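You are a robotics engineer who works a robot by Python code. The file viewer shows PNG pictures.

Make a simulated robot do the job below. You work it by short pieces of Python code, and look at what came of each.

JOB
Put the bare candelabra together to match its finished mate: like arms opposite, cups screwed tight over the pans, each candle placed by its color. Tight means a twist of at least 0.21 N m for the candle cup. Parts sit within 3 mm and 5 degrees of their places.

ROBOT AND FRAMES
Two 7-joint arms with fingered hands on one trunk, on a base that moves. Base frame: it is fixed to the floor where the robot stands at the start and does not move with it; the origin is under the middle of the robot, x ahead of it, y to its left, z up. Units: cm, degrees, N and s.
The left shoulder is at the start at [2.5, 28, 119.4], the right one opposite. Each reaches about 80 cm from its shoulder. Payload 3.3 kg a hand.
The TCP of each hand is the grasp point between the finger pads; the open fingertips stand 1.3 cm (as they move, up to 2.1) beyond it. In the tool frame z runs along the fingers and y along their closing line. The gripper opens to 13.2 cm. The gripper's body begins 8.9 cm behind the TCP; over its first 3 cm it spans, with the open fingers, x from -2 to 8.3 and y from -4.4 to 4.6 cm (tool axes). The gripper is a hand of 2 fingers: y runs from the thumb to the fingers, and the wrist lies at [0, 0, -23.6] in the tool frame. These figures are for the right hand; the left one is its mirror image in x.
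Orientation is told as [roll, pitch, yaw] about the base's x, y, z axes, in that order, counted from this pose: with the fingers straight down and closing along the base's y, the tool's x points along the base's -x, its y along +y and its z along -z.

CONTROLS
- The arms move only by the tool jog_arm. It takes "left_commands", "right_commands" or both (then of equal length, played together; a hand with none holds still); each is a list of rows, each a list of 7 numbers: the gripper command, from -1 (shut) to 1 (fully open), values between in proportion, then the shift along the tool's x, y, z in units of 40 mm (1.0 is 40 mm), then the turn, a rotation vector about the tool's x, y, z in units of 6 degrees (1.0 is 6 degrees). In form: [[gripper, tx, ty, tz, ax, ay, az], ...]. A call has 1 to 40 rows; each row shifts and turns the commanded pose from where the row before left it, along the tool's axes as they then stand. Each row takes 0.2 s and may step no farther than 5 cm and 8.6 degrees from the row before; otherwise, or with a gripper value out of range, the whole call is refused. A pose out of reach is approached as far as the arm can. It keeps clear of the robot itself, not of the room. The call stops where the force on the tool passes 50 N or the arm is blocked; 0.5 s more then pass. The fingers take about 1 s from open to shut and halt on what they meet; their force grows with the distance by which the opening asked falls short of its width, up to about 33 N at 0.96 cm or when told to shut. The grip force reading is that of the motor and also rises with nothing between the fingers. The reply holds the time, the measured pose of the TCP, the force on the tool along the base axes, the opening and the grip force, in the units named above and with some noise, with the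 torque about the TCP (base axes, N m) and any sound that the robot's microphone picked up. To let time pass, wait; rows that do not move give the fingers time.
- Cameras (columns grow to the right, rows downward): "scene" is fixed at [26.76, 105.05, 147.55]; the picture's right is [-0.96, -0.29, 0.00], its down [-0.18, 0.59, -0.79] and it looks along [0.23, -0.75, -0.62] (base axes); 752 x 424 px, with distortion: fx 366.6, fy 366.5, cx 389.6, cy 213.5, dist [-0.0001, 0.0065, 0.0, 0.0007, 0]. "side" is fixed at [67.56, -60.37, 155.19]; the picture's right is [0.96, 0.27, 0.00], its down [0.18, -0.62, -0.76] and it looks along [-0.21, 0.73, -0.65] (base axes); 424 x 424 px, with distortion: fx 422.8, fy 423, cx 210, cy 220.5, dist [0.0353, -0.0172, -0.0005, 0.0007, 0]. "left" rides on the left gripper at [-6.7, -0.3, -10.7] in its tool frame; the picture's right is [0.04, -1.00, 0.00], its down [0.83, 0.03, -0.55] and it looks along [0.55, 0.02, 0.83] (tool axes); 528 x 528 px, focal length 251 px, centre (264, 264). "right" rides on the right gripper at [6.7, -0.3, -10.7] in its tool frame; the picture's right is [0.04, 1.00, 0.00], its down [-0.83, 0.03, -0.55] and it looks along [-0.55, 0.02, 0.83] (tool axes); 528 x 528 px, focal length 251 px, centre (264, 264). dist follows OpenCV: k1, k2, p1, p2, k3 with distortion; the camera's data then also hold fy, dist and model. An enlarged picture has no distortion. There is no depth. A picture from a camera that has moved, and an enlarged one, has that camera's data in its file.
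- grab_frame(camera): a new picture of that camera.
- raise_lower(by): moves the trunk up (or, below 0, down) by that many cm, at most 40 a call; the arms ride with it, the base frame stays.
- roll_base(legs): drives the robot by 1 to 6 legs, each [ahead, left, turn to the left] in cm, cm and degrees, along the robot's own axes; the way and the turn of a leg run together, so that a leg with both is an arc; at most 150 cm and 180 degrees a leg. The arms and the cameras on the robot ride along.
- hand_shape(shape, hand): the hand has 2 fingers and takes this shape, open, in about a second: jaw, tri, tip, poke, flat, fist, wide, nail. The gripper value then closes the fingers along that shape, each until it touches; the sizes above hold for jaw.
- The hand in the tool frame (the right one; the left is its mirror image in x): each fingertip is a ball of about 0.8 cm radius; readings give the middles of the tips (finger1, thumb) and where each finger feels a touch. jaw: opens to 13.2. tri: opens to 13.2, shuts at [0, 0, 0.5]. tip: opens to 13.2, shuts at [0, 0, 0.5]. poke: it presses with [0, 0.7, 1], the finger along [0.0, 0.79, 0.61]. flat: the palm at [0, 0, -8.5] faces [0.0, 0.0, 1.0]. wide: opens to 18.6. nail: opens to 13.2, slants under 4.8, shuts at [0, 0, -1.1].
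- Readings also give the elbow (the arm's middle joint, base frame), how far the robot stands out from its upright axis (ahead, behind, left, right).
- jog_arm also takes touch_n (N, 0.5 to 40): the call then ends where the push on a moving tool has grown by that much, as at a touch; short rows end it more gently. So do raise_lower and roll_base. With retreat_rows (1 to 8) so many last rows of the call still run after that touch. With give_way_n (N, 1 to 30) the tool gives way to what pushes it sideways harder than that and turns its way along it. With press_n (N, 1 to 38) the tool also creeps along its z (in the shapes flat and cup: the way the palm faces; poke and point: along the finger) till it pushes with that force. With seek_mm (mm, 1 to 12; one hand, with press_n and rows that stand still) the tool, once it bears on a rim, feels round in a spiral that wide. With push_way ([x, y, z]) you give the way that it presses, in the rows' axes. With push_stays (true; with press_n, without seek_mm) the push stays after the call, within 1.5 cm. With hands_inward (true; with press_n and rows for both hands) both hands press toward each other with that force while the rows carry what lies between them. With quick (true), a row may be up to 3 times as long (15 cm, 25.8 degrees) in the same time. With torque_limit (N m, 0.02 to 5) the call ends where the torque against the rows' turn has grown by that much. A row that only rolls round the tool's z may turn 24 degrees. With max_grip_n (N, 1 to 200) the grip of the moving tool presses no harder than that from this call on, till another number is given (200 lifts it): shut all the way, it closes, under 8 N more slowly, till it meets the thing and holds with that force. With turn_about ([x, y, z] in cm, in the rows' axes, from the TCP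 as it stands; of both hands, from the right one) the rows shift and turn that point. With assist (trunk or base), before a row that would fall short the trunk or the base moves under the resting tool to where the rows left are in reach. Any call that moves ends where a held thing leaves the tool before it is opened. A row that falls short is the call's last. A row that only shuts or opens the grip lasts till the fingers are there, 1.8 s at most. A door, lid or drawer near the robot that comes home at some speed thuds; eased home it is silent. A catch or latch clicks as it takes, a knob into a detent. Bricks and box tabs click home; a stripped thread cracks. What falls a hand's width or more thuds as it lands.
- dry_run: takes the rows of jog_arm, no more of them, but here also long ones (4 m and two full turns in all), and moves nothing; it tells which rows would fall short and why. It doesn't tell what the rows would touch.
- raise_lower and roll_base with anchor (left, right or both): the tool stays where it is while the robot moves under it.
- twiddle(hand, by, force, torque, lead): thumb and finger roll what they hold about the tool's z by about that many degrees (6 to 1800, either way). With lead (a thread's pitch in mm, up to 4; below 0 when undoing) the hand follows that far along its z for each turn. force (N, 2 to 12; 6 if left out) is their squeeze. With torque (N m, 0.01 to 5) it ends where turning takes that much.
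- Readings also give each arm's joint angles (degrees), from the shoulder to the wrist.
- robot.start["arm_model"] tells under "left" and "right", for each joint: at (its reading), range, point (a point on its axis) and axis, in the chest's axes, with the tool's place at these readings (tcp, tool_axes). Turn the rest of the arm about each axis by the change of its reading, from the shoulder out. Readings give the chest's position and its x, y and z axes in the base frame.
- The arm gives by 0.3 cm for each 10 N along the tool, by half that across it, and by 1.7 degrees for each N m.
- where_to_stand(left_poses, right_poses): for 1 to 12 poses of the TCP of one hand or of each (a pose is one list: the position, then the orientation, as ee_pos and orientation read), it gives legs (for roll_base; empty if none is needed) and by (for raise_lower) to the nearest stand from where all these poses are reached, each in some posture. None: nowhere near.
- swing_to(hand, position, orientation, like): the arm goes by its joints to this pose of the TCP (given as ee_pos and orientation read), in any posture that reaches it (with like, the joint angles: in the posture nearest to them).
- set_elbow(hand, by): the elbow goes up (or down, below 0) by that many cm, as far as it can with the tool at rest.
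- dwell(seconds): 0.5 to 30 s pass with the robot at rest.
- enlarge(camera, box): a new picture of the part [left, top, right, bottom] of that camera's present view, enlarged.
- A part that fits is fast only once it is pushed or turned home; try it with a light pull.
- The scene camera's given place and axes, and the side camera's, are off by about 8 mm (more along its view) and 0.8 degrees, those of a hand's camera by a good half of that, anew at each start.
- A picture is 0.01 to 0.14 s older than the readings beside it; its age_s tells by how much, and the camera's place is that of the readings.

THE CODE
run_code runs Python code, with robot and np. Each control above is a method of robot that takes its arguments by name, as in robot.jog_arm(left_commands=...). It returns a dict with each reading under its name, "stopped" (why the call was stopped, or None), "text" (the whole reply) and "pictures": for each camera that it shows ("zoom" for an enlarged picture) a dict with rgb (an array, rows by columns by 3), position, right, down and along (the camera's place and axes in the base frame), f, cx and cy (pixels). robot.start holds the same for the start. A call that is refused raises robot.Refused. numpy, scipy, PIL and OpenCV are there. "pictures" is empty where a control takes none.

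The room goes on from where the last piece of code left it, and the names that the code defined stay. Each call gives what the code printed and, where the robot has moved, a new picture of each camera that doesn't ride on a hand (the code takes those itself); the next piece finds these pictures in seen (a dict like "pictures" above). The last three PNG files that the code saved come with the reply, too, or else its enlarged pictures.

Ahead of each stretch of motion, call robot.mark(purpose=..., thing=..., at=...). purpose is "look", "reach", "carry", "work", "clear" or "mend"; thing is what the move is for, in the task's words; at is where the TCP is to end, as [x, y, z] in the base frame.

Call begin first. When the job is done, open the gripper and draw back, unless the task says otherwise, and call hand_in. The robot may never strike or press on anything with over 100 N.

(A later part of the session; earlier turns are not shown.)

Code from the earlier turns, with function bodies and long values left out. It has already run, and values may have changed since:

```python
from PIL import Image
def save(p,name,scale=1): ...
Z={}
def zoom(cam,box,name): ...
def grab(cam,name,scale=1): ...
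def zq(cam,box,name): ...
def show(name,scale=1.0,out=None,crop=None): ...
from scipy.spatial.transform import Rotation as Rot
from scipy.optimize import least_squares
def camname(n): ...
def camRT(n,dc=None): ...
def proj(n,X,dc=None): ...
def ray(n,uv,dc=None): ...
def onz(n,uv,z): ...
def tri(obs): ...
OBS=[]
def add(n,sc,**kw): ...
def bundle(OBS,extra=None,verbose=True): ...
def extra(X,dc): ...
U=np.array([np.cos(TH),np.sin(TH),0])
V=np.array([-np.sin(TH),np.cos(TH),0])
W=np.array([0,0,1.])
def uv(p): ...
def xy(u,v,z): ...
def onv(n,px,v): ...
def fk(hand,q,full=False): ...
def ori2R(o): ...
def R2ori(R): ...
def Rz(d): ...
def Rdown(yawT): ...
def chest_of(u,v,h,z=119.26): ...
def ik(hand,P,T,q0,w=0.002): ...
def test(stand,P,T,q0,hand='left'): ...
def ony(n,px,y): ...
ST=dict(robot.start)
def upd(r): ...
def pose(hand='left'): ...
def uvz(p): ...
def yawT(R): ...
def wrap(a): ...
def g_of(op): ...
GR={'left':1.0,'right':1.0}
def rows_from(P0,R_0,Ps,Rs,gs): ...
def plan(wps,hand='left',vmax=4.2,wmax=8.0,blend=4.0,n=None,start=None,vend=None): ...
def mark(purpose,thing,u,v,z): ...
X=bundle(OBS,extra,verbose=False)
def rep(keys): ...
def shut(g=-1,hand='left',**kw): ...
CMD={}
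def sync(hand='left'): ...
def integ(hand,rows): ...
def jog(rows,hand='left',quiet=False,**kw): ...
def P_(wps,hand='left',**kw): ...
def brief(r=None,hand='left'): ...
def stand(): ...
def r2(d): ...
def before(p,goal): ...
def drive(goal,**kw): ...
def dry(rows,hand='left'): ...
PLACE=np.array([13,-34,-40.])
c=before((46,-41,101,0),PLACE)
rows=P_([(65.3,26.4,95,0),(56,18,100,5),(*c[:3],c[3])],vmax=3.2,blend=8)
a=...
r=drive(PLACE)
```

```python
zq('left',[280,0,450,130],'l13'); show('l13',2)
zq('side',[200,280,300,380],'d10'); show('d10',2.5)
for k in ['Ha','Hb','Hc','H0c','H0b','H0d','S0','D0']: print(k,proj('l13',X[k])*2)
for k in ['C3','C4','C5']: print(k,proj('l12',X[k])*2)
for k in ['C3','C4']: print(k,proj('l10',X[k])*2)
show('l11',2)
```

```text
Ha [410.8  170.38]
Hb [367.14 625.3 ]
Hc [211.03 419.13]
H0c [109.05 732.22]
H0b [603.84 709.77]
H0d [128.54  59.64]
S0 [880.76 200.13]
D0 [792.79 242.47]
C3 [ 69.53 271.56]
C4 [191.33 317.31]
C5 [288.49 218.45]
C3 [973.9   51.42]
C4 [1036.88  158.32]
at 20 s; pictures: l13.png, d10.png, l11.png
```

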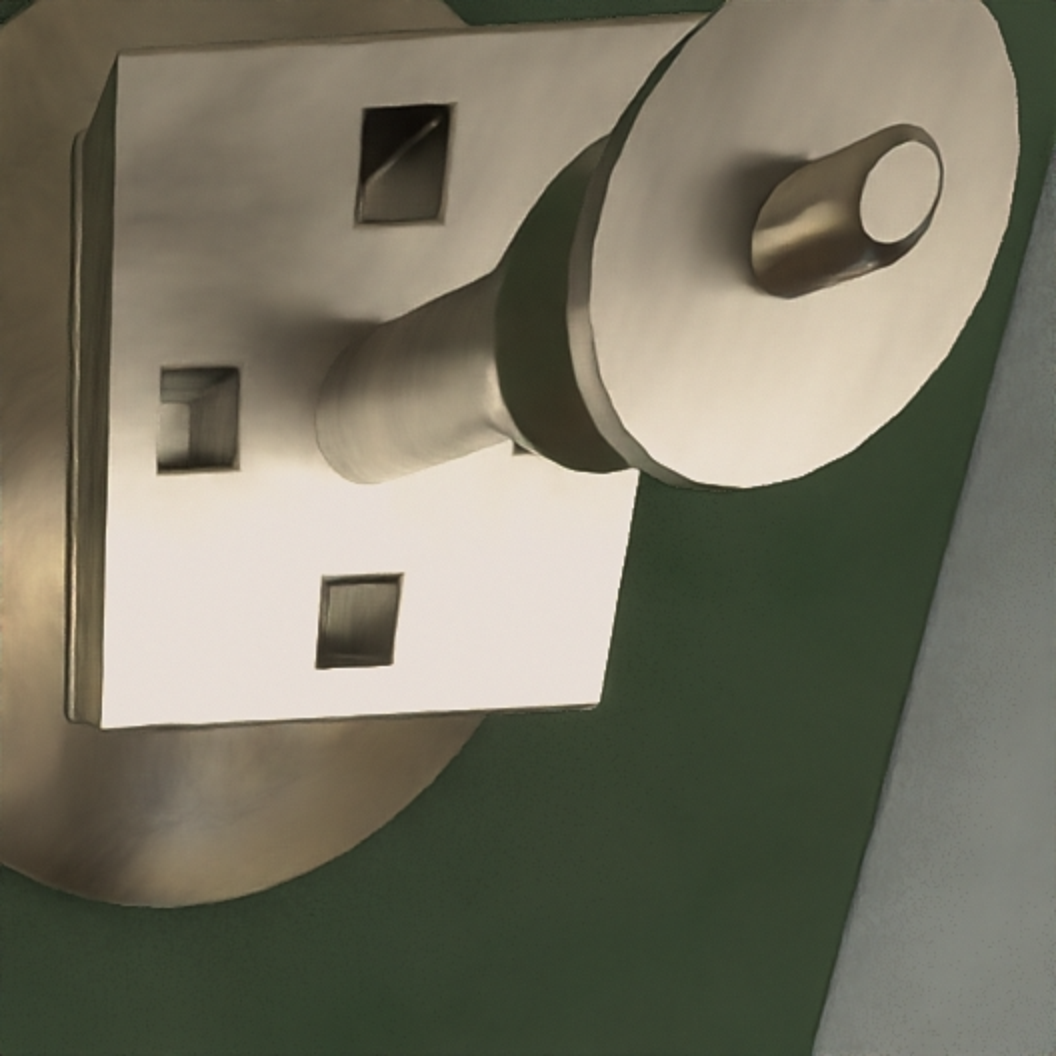

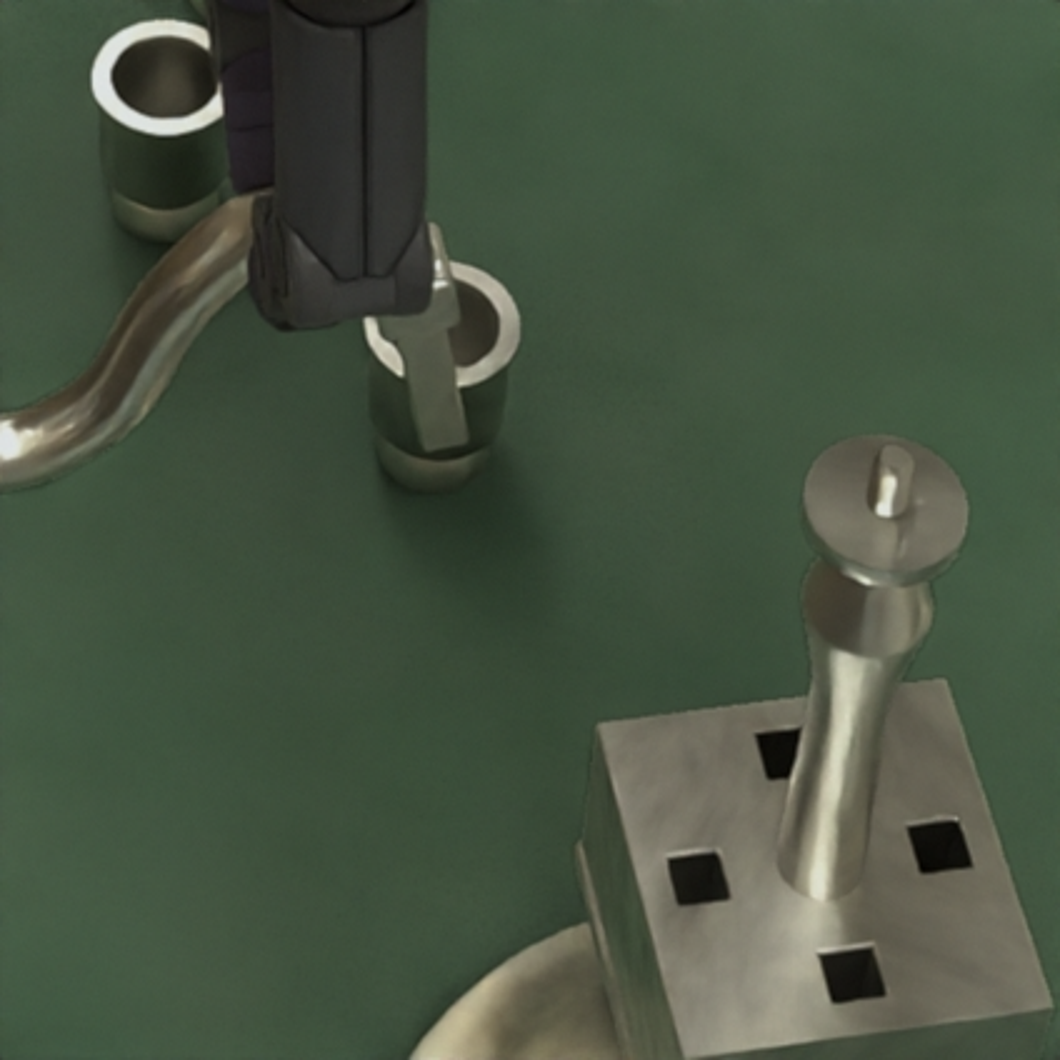

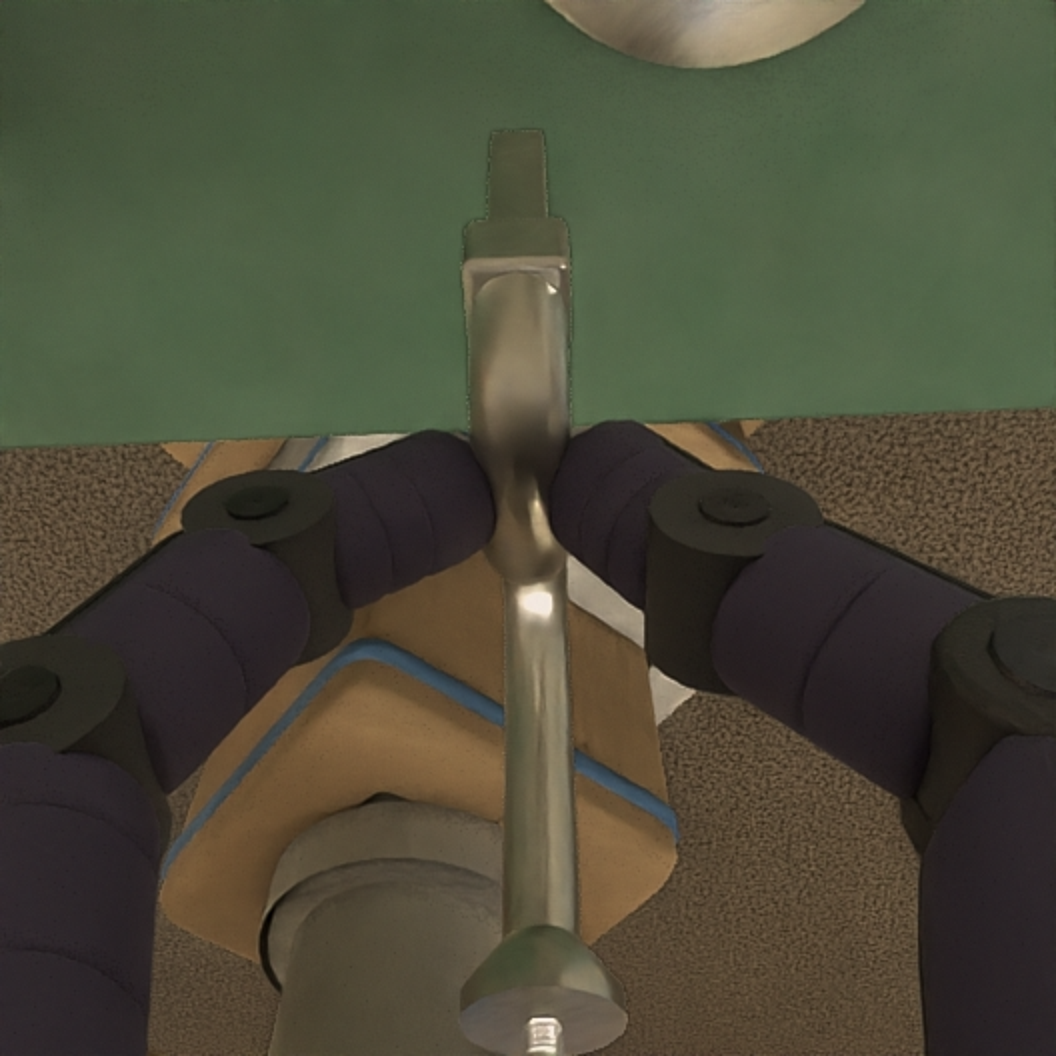

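```python
add('l13',2,Ha=(404.5,165),Hc=(199,420),Hb=(358.5,621),H0d=(119,55),H0c=(102,729),H0b=(600,704),S0=(900,191))
add('l12',2,C3=(62,268),C4=(185,313),C5=(283,215)); add('l10',2,C3=(972,49),C4=(1036,157))
OBS[:]=[o for o in OBS if not(o[0]=='H0c' and o[1]=='r1')]
X=bundle(OBS,extra,verbose=False)
rep(['G1','G5','D1','RK1a','RK1b','D0','S0','Ha','Hb','Hc','H0a','H0b','H0c','H0d','C1','C2','C3','C4','C5'])
TB=np.array([U,V,W]).T
def fit_arm(obs,x0,free=True,wL=(0.37,3.3,8.6,6.0)):
    def pts(x,loc):
        R=TB@Rot.from_euler('ZYX',x[3:6],degrees=True).as_matrix()
        return xy(*x[:3])+R@np.array(loc(*x[6:10]))
    def f(x): return np.concatenate([proj(n,pts(x,loc))-np.array(px)/sc for n,sc,px,loc in obs]+[(x[6:10]-wL)*np.array([10,2,5,10])*(1 if free else 100)])
    s=least_squares(f,np.r_[x0,wL]); print('fit',s.x.round(2),'res',np.abs(s.fun).round(1)); return s.x
obs=[('l11',2,(490,130),lambda w,L,d,h:(-w,-w,-L)),('l11',2,(544,128),lambda w,L,d,h:(-w,w,-L)),
     ('d10',2.5,(426,451),lambda w,L,d,h:(w,w,-L)),('d10',2.5,(467,446),lambda w,L,d,h:(-w,w,-L)),
     ('s13',2,(727,529),lambda w,L,d,h:(-w,-w,-L)),('s13',2,(750,532),lambda w,L,d,h:(w,-w,-L)),
     ('l11',2,(517,219),lambda w,L,d,h:(-.63,0,0)),('s13',2,(756,440),lambda w,L,d,h:(0,-.63,0)),
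     ('l11',2,(543,1021),lambda w,L,d,h:(d,0,h)),('s13',2,(1035,287),lambda w,L,d,h:(d,0,h)),('d9',2.5,(106,472),lambda w,L,d,h:(d,0,h))]
xa=fit_arm(obs,[47.6,-40.7,98,180,10,0])
```

```text
scene [ 0.29  0.02 -1.57] [-1.18 -0.    0.14]
side [-0.2   0.15 -0.58] [-0.56 -0.19 -0.06]
left [-0.36  0.37  0.36] [ 0.07  0.07 -0.05]
right [0.36 0.03 0.42] [-0.07  0.24  0.15]
G1 [52.17 20.07 78.05] [('s1', 0.5), ('d2', 0.4), ('l1', 0.1), ('l3', 0.5)]
G5 [52.14 48.05 78.02] [('s2', 0.2), ('d2', 0.4), ('l2', 1.1)]
D1 [58.41 26.59 87.48] [('s1', 0.3), ('d2', 0.6), ('l1', 0.3), ('l3', 0.2)]
RK1a [68.13 24.17 81.41] [('d2', 0.6), ('l1', 0.6), ('l2', 0.6)]
RK1b [66.19 24.12 81.53] [('d2', 0.8), ('l1', 1.1), ('l3', 0.2)]
D0 [ 53.51 -46.02  99.48] [('s3', 0.1), ('d1', 0.0)]
S0 [ 53.5  -46.04 100.67] [('s3', 1.7), ('d1', 0.5), ('l13', 0.1)]
Ha [ 55.5  -46.08  89.79] [('s3', 0.1), ('d1', 0.2), ('r1', 0.5), ('l13', 0.1)]
Hb [ 51.52 -46.08  89.81] [('s3', 0.2), ('d1', 0.2), ('r1', 0.6), ('l13', 0.2)]
Hc [ 53.49 -44.07  89.81] [('s3', 1.0), ('r1', 0.4), ('l13', 0.2)]
H0a [ 56.48 -49.04  89.82] [('s3', 0.3), ('d1', 0.1)]
H0b [ 50.54 -49.08  89.82] [('s3', 0.5), ('d1', 0.6), ('l13', 0.5)]
H0c [ 50.55 -43.08  89.79] [('s3', 0.7), ('d1', 0.4), ('l13', 0.1)]
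H0d [ 56.45 -43.09  89.8 ] [('d1', 0.8), ('r1', 0.5), ('l13', 0.3)]
C1 [52.67  8.36 80.18] [('s4', 0.4), ('d4', 0.3), ('l0', 0.7)]
C2 [51.76 -1.51 80.19] [('s4', 0.9), ('d4', 0.3), ('l0', 1.2), ('r1', 0.3)]
C3 [ 49.57 -14.4   80.19] [('d4', 0.2), ('r1', 0.4), ('l12', 0.9), ('l10', 0.4)]
C4 [ 46.87 -20.32  80.21] [('s4', 0.6), ('d4', 0.1), ('r1', 0.0), ('l12', 1.5), ('l10', 0.4)]
C5 [ 51.54 -27.61  80.2 ] [('s4', 0.3), ('d4', 0.4), ('r1', 0.1), ('l12', 0.8)]
fit [ 47.61 -40.43  98.29 179.74   9.73   0.32   0.39   3.48   8.56   6.02] res [1.4 0.1 0.5 0.  0.9 0.2 1.6 2.4 1.1 1.6 0.7 1.3 0.3 0.8 1.7 0.8 0.3 0.6 1.4 0.3 0.4 1.1 0.2 0.4 0.2 0.2]
at 20 s; pictures: none, as the robot has not moved
```

```python
def drive(goal,**kw):
    s=stand(); d=r2(-s[2])@(np.array(goal[:2])-s[:2]); th=goal[2]-s[2]
    if abs(th)<0.7: th=0
    if th:
        a=np.radians(th); d=r2(-th/2)@d*(a/2)/np.sin(a/2)
    rel={}
    for h in CMD:
        P,R=pose(h); rel[h]=(R.T@(CMD[h][0]-P),CMD[h][1])
    r=upd(robot.roll_base(legs=[[float(d[0]),float(d[1]),float(th)]],**kw))
    s2=stand(); Rr=Rz(s2[2]-s[2])
    for h in CMD:
        P,R=pose(h); CMD[h]=(P+R@rel[h][0],Rr@rel[h][1])
    brief(r); return r
CMD['left']=(xy(45.88,-40.83,101.0),CMD['left'][1])
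def line(P1,R1,hand='left',vmax=3.0,wmax=6,g=None,n=None,start=None):
    P0,R_0=start or CMD[hand]; w=Rot.from_matrix(R1@R_0.T).as_rotvec()
    L=max(np.linalg.norm(P1-P0)/vmax,np.degrees(np.linalg.norm(w))/wmax)
    def prof(N):
        k=np.arange(N)+.5; return np.minimum(1,np.minimum(k/1.5,(N-k)/2.0))
    N=n or 1
    while n is None and prof(N).sum()<L: N+=1
    s=np.cumsum(prof(N))/prof(N).sum(); g1=GR[hand] if g is None else g
    return rows_from(P0,R_0,[P0+(P1-P0)*a for a in s],[Rot.from_rotvec(w*a).as_matrix()@R_0 for a in s],[GR[hand]+(g1-GR[hand])*a for a in s])
def armpose(x): return xy(*x[:3]),TB@Rot.from_euler('ZYX',x[3:6],degrees=True).as_matrix()
def inhand(x):
    P,R=pose(); p,r=armpose(x); return R.T@(p-P),R.T@r
def hand_for(x,ih):
    p,r=armpose(x); R=r@ih[1].T; return p-R@ih[0],R
IH=inhand(xa); print(IH[0])
P1,R1=hand_for([51.52,-46.08,89.81+3.48+0.6,180.2,0.5,0],IH); print(uv(P1),R2ori(R1))
rows=line(P1,R1,vmax=1.4)
if dry(rows):
    r=jog(rows+[[-1,0,0,0,0,0,0]]*1)
    zq('left',[170,110,350,290],'l14'); show('l14',2)
    zq('side',[232,315,304,387],'d11'); show('d11',2.5)
    zq('scene',[325,70,450,141],'s14'); show('s14',2)
```

```text
[-1.87  0.27  2.79]
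[ 50.13 -46.38  96.94] [ 0.42  9.33 24.41]
t=22.1 stop=None uvz=[ 49.96 -46.52  96.95] cmd=[ 50.13 -46.38  96.94] yaw=-0.1 tilt=[0.6 9.4] F=[ 0.4  0.5 -0.7] Tq=[ 0.03 -0.01  0.01] op=0.69 gf=33.3 q=[ 121.   18. -116.  101.  -63.   32.  -56.] elb=[ 57. -26. 132.] base=[ 12.97 -34.07 -40.  ]
   | left_touch: [[-0.07, 0.71, 0.45], [-0.04, -0.52, 0.55]]
at 22 s; pictures: scene, side, l14.png, d11.png, s14.png
```

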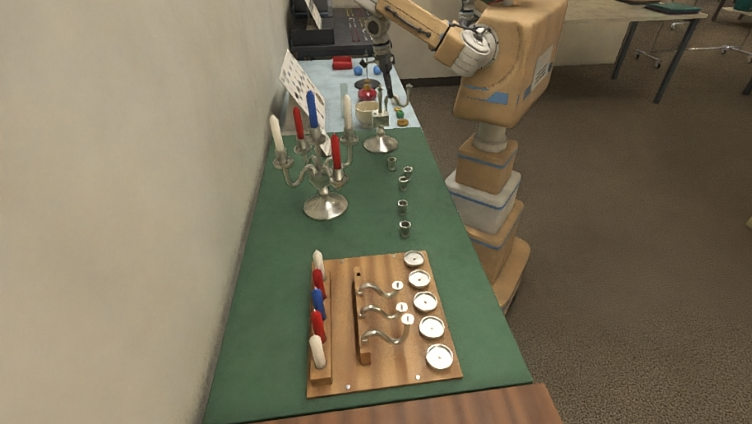

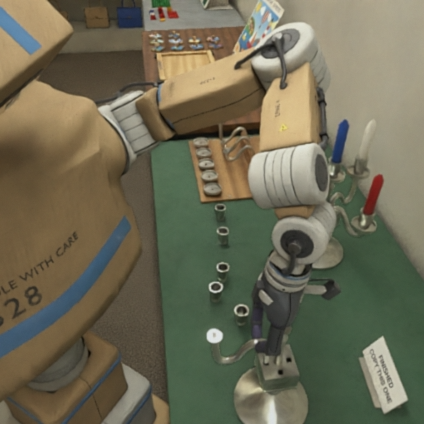

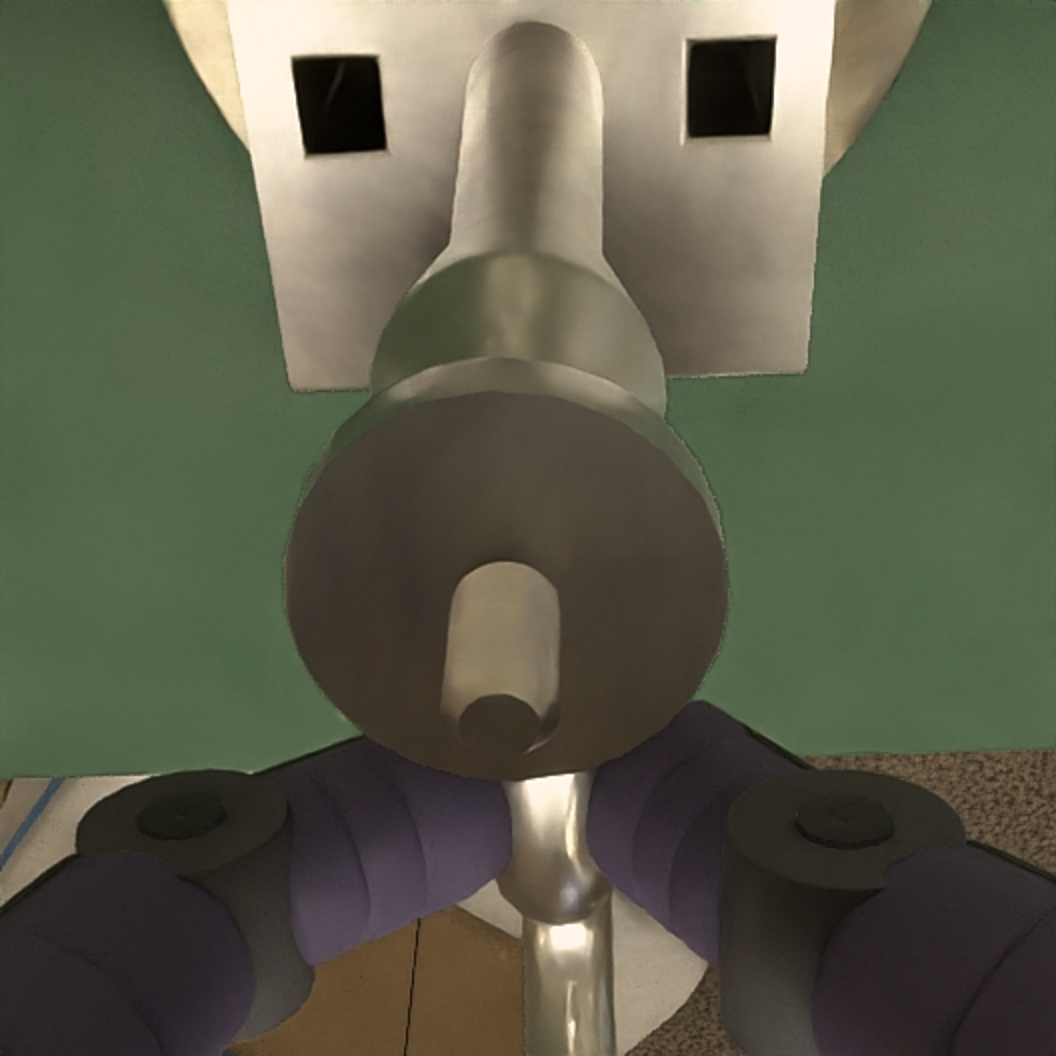

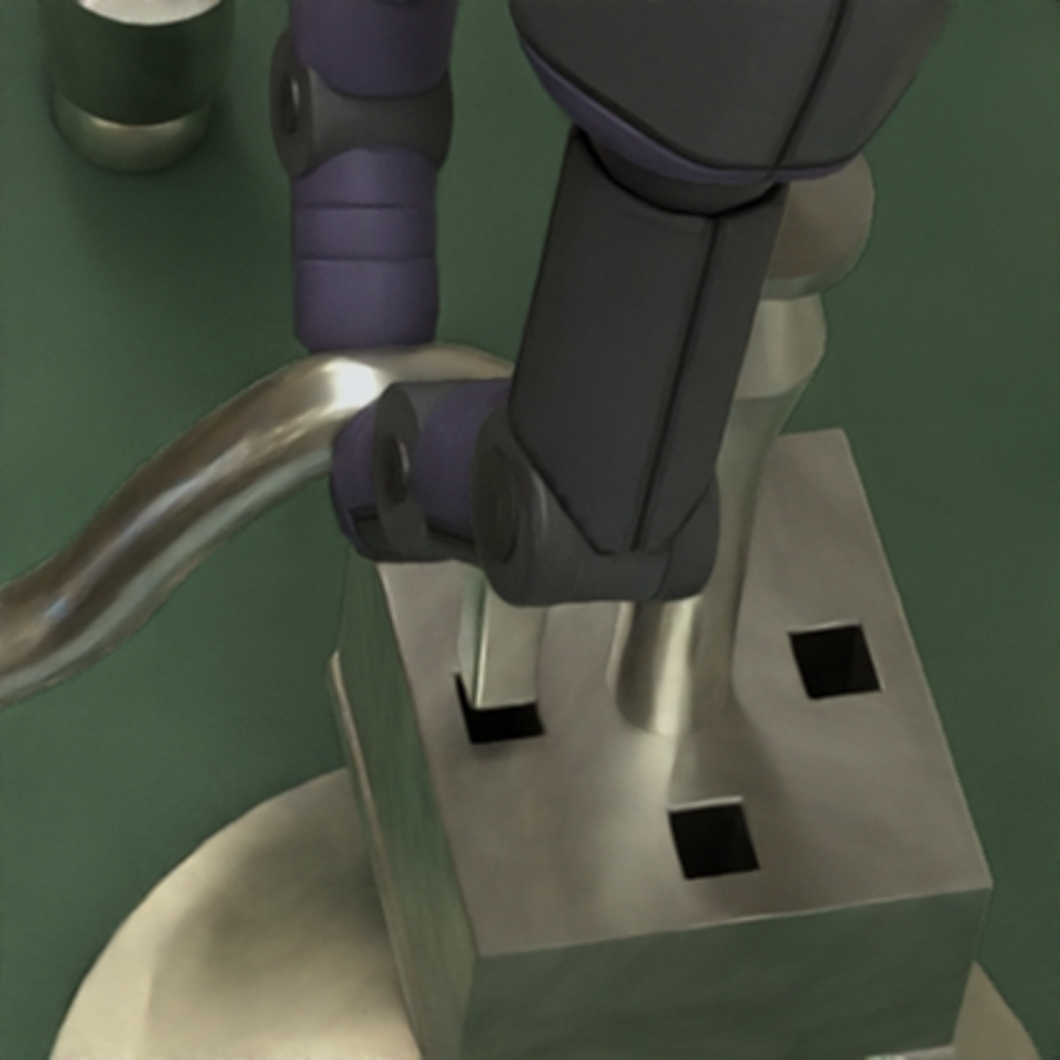

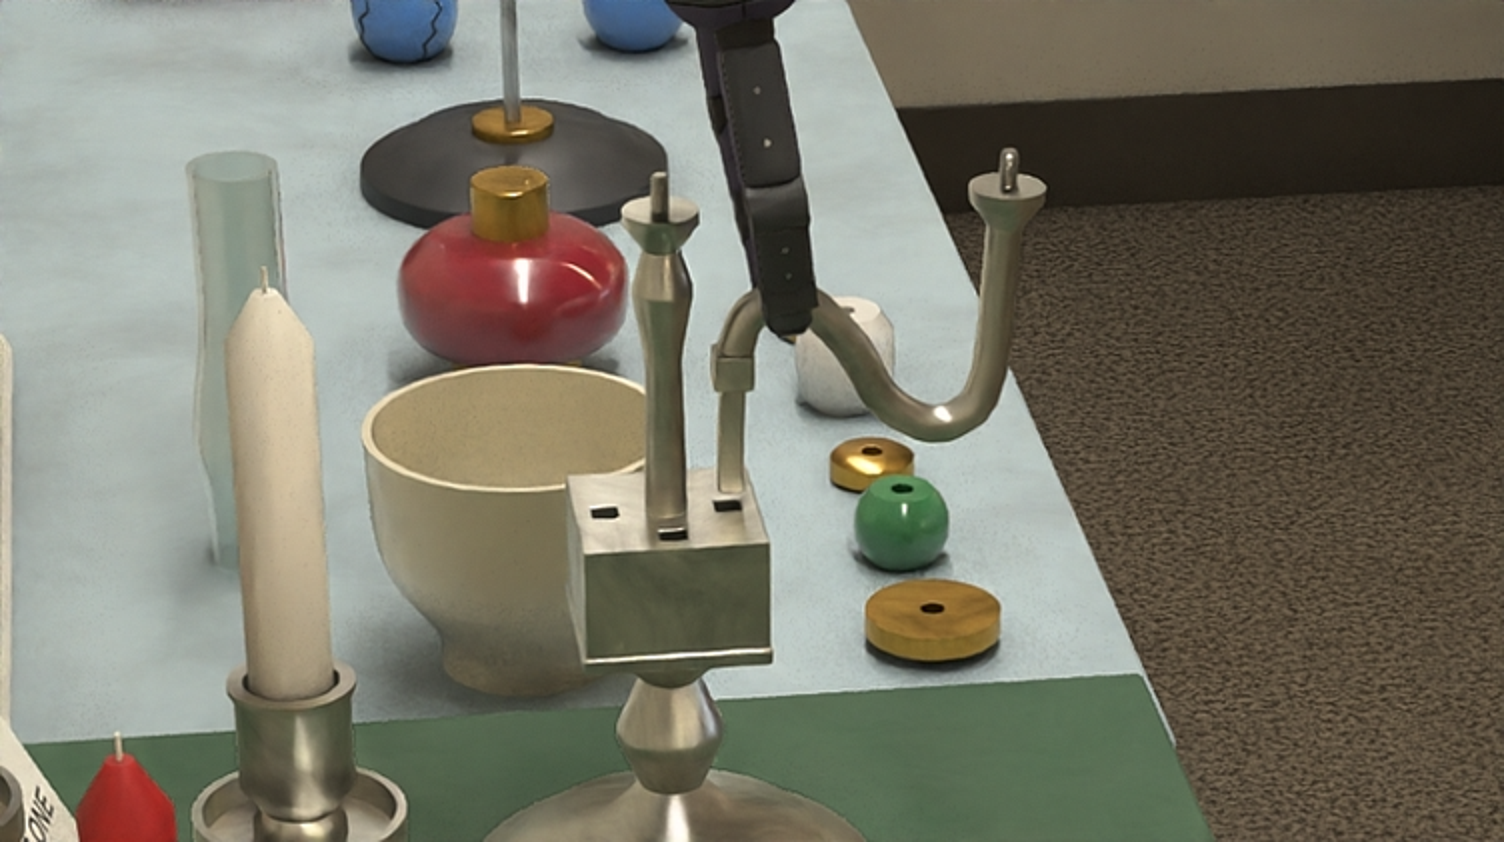

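```python
print('socket near edge side',uv(onz('d11',np.array((471,744))/2.5,89.81)),uv(onz('d11',np.array((545,738))/2.5,89.81)))
print('socket scene',uv(onz('s14',np.array((727.5,505.5))/2,89.81)))
obs=[('d11',2.5,(477,709),lambda w,L,d,h:(w,w,-L)),('d11',2.5,(535,703),lambda w,L,d,h:(-w,w,-L)),
     ('s14',2,(719,493),lambda w,L,d,h:(-w,-w,-L)),('s14',2,(742,491),lambda w,L,d,h:(w,-w,-L)),
     ('s14',2,(734,391),lambda w,L,d,h:(0,-.63,0)),('s14',2,(1008,187),lambda w,L,d,h:(d,0,h))]
xb=fit_arm(obs,[51.5,-46,94,180,0,0],free=False,wL=(0.38,3.48,8.56,6.02))
p,r_=armpose(xb); print('tip',uv(p+r_@[0,0,-3.48]))
P,R=pose(); print('tip by kinematics',uv(P+R@(IH[0]+IH[1]@[0,0,-3.48])))
for nm,px in [('Hc',(341.5,105.5)),('Hd',(730,89)),('H0c',(290,392)),('H0b',(806,372))]: print(nm,uv(onz('l14',np.array(px)/2,89.81)))
print(uv(tri([('d11',np.array((506,706))/2.5),('s14',np.array((730.5,492))/2)])))
```

```text
socket near edge side [ 51.05 -46.51  89.81] [ 51.91 -46.56  89.81]
socket scene [ 51.52 -46.02  89.81]
fit [ 51.36 -46.04  93.89 179.41   1.23   0.26   0.38   3.48   8.56   6.02] res [1.3 0.5 1.4 0.6 0.2 0.3 0.4 0.3 0.3 0.1 0.2 0.2 0.1 0.  0.  0. ]
tip [ 51.44 -46.06  90.41]
tip by kinematics [ 51.37 -46.21  90.42]
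Hc [ 53.61 -44.09  89.81]
Hd [ 53.61 -48.07  89.81]
H0c [ 50.6  -43.07  89.81]
H0b [ 50.62 -49.08  89.81]
[ 51.44 -46.29  90.15]
at 22 s; pictures: none, as the robot has not moved
```

```python
def rel(du,dv,dz,vmax=1.0,hand='left',n=None,g=None,R1=None):
    P,R=CMD[hand]; return line(P+xy(du,dv,dz),R if R1 is None else R1,hand,vmax=vmax,n=n,g=g)
r=jog(rel(-0.02,0.02,-1.0,vmax=0.3),touch_n=2.5)
zq('side',[232,315,304,387],'d12'); show('d12',2.5)
zq('scene',[325,70,450,141],'s15'); show('s15',2)
```

```text
t=23.6 stop=None uvz=[ 49.99 -46.48  96.  ] cmd=[ 50.11 -46.36  95.94] yaw=0.1 tilt=[0.6 9.4] F=[ 0.3  1.4 -1.3] Tq=[ 0.01 -0.01  0.  ] op=0.7 gf=32.7 q=[ 120.   18. -116.  101.  -63.   31.  -56.] elb=[ 56. -26. 132.] base=[ 12.97 -34.07 -40.  ]
   | left_touch: [[0.07, 0.61, 0.53], [0.0, -0.5, 0.49]]
at 24 s; pictures: scene, side, d12.png, s15.png
```

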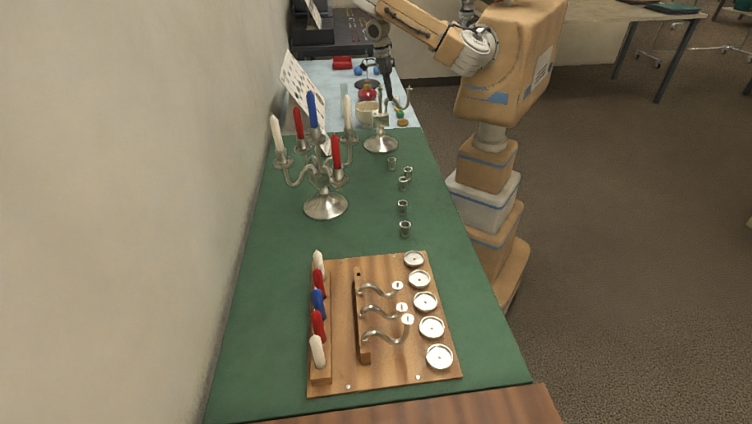

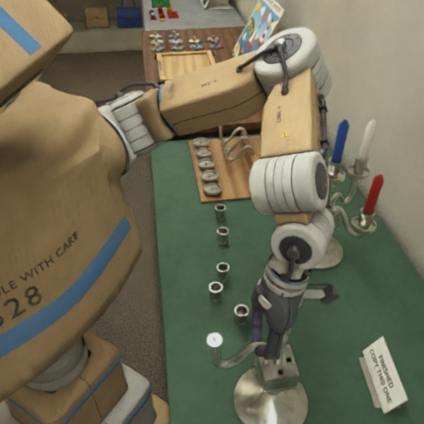

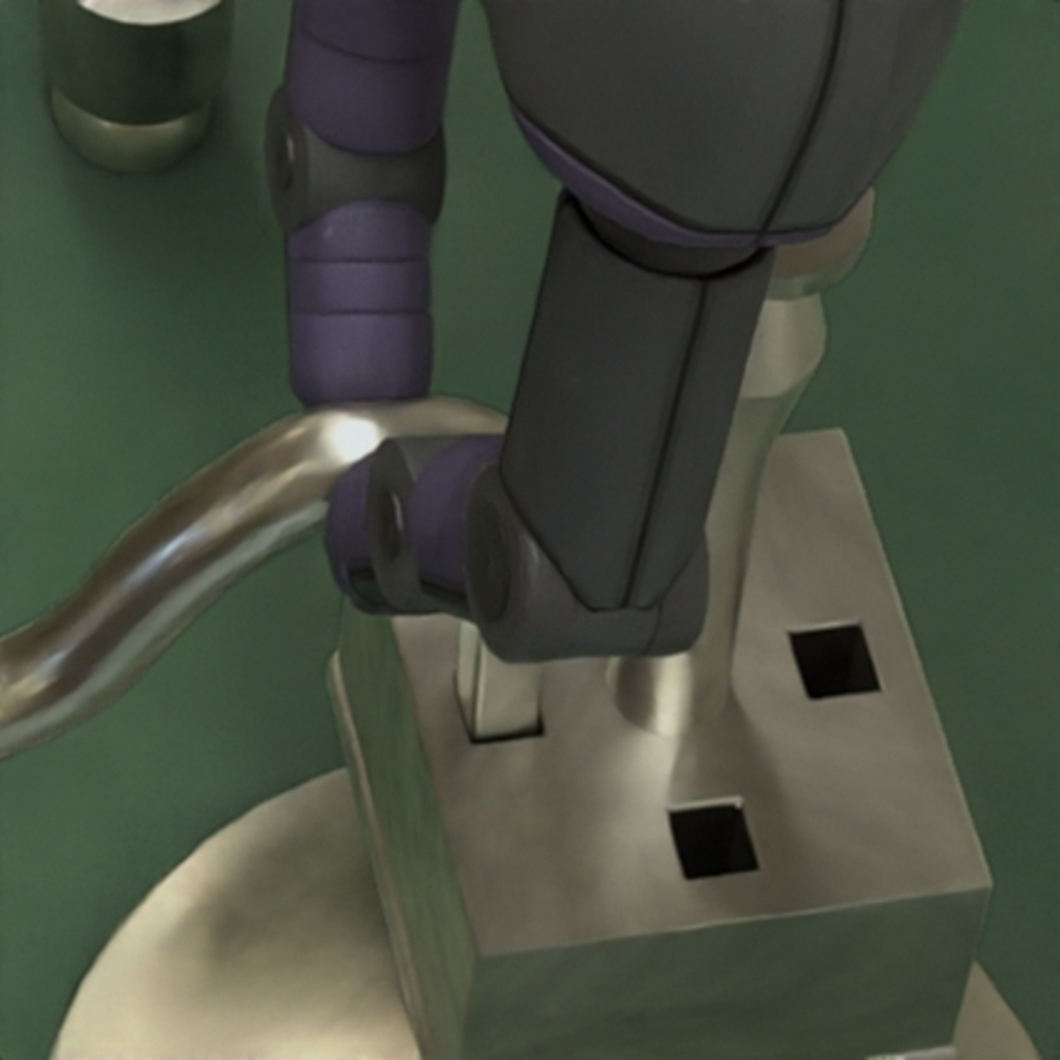

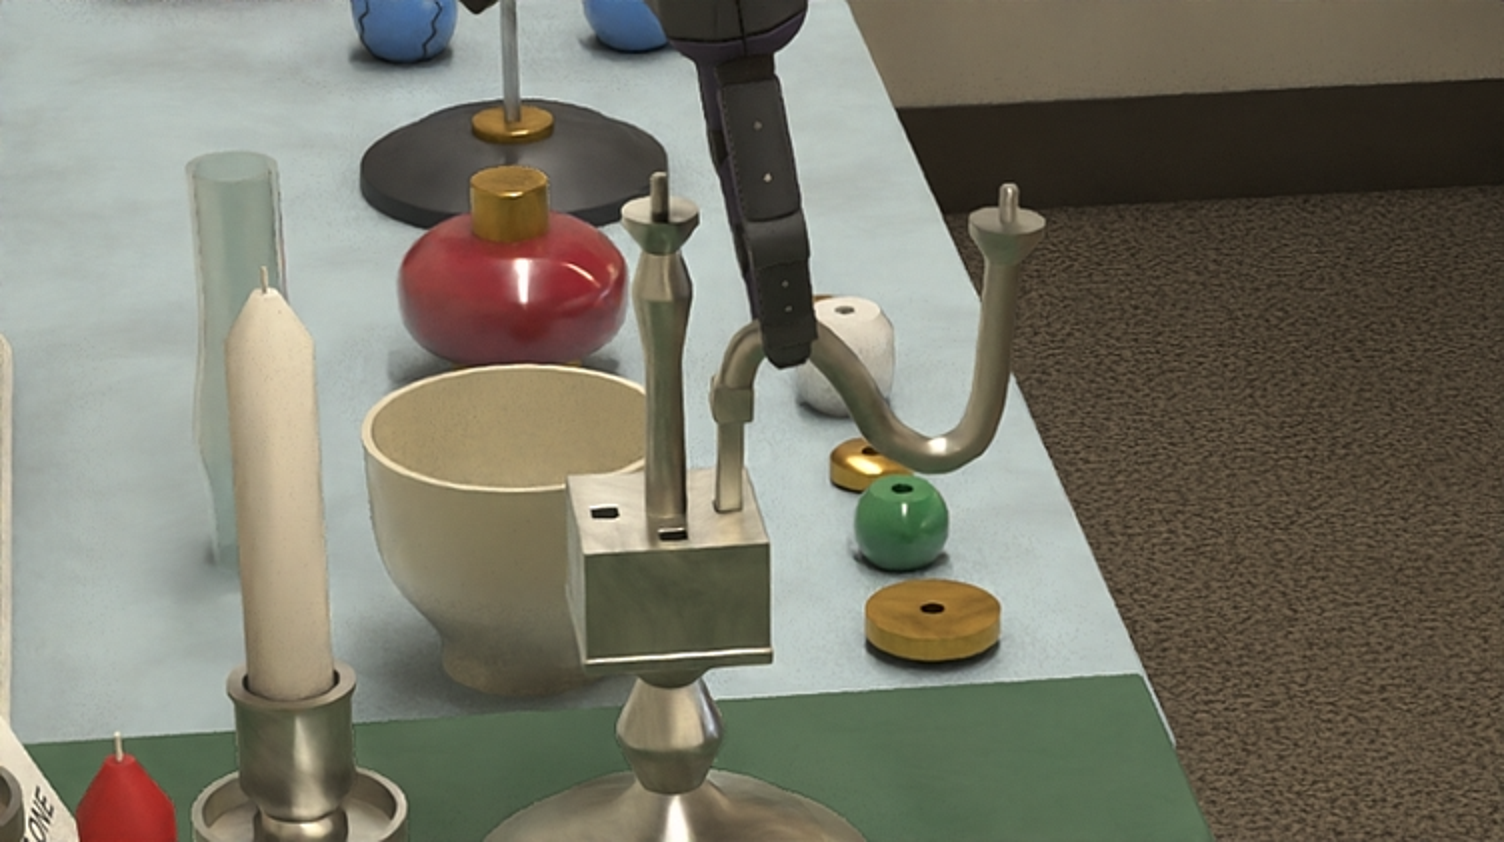

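```python
P,R=CMD['left']
R1=Rot.from_rotvec(np.radians(-7.5)*V).as_matrix()@R
Pm=P+xy(0.03,0,-1.2)
rows=line(Pm,R,vmax=0.5,n=3)+line(P+xy(0.02,0,-3.45),R1,vmax=0.5,wmax=2,start=(Pm,R))
mark('work','high arm',50.1,-46.4,92.8)
r=jog(rows,touch_n=6)
zq('side',[232,315,304,387],'d13'); show('d13',2.5)
zq('scene',[325,70,450,141],'s16'); show('s16',2)
```

```text
t=25.4 stop=stopped in row 6 (left hand): the force on the tool changed by as much as was asked; the commanded pose now lies on the row's line, as far along as the tool got uvz=[ 50.01 -46.34  94.54] cmd=[ 50.01 -46.34  94.54] yaw=-0.1 tilt=[0.5 8. ] F=[ 2.6 -0.2 -1.3] Tq=[-0.01 -0.05  0.01] op=0.71 gf=33.4 q=[ 118.   17. -116.  102.  -62.   28.  -54.] elb=[ 57. -26. 131.] base=[ 12.97 -34.07 -40.  ]
   | left_touch: [[0.06, 0.61, 0.52], [0.06, -0.53, 0.53]] | stopped in row 6 (left hand): the force on the tool changed by as much as was asked; the commanded pose now lies on the row's line, as far along as the tool got
at 25 s; pictures: scene, side, d13.png, s16.png
```

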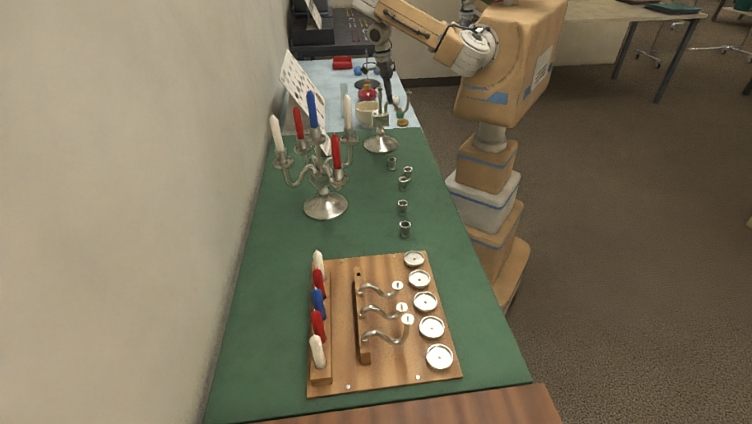

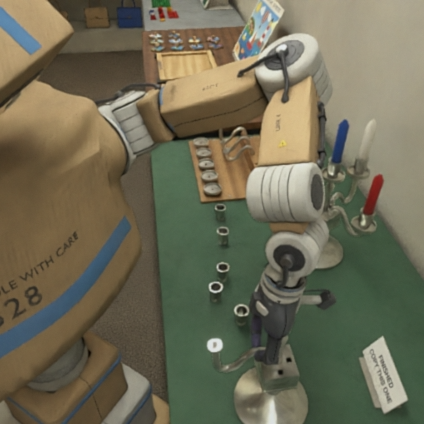

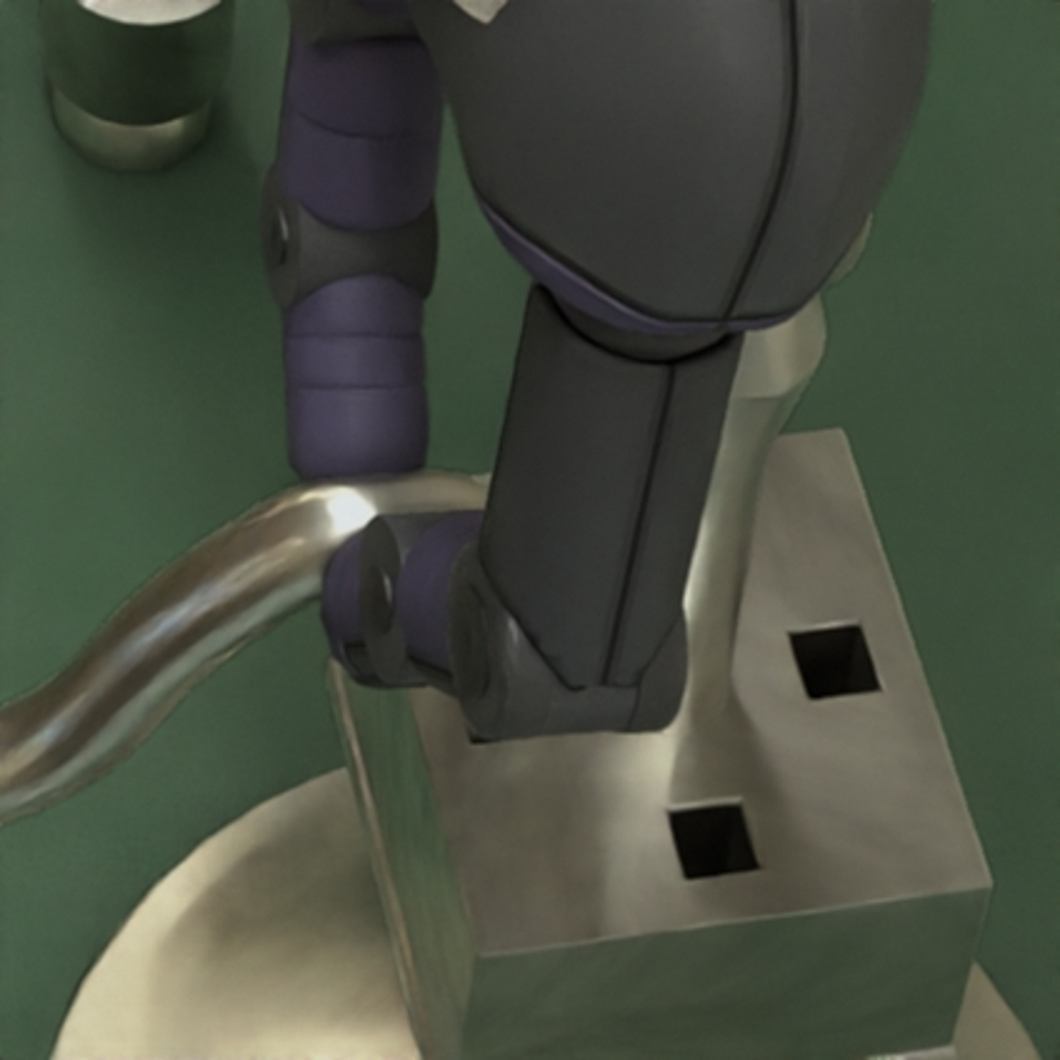

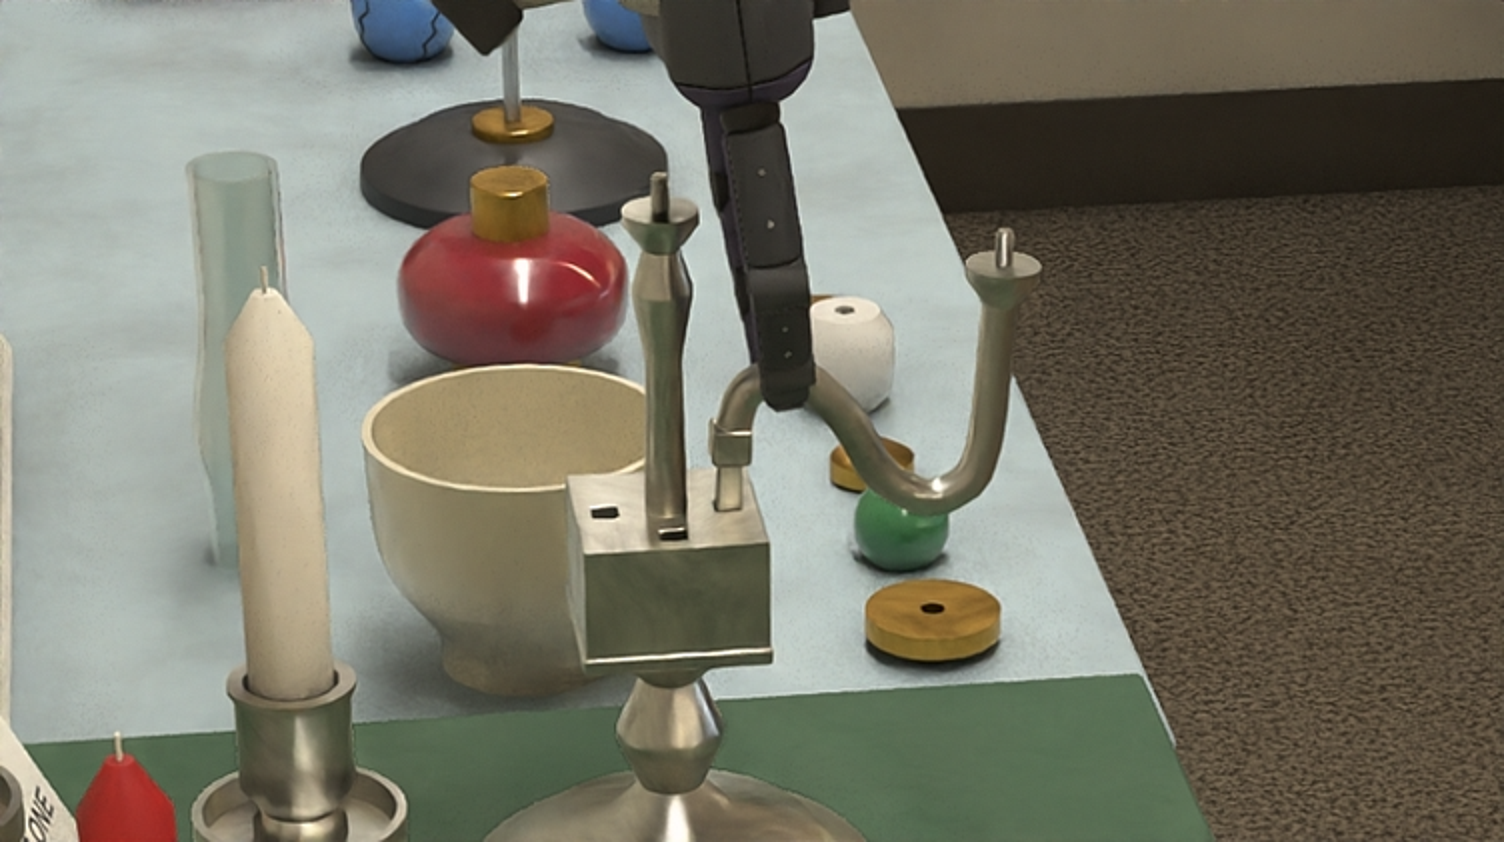

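```python
CMD['left']=(xy(50.14,-46.36,94.54),CMD['left'][1])
r=jog(rel(0.08,0,-0.3,n=1)+line(xy(50.22,-46.36,92.5),CMD['left'][1],vmax=0.4,start=(xy(50.22,-46.36,94.24),CMD['left'][1])),touch_n=7)
zq('scene',[325,70,450,141],'s17'); show('s17',2)
```

```text
t=27.6 stop=stopped in row 8 (left hand): the force on the tool changed by as much as was asked; the commanded pose now lies on the row's line, as far along as the tool got uvz=[ 50.2  -46.46  93.15] cmd=[ 50.2  -46.46  93.15] yaw=-0.0 tilt=[0.5 7.5] F=[-1.7  1.5  2.6] Tq=[0.05 0.01 0.  ] op=0.72 gf=32.9 q=[ 116.   17. -117.  102.  -62.   25.  -55.] elb=[ 57. -27. 130.] base=[ 12.97 -34.07 -40.  ]
   | left_touch: [[0.04, 0.7, 0.53], [-0.02, -0.52, 0.47]] | stopped in row 8 (left hand): the force on the tool changed by as much as was asked; the commanded pose now lies on the row's line, as far along as the tool got
at 28 s; pictures: scene, side, s17.png
```

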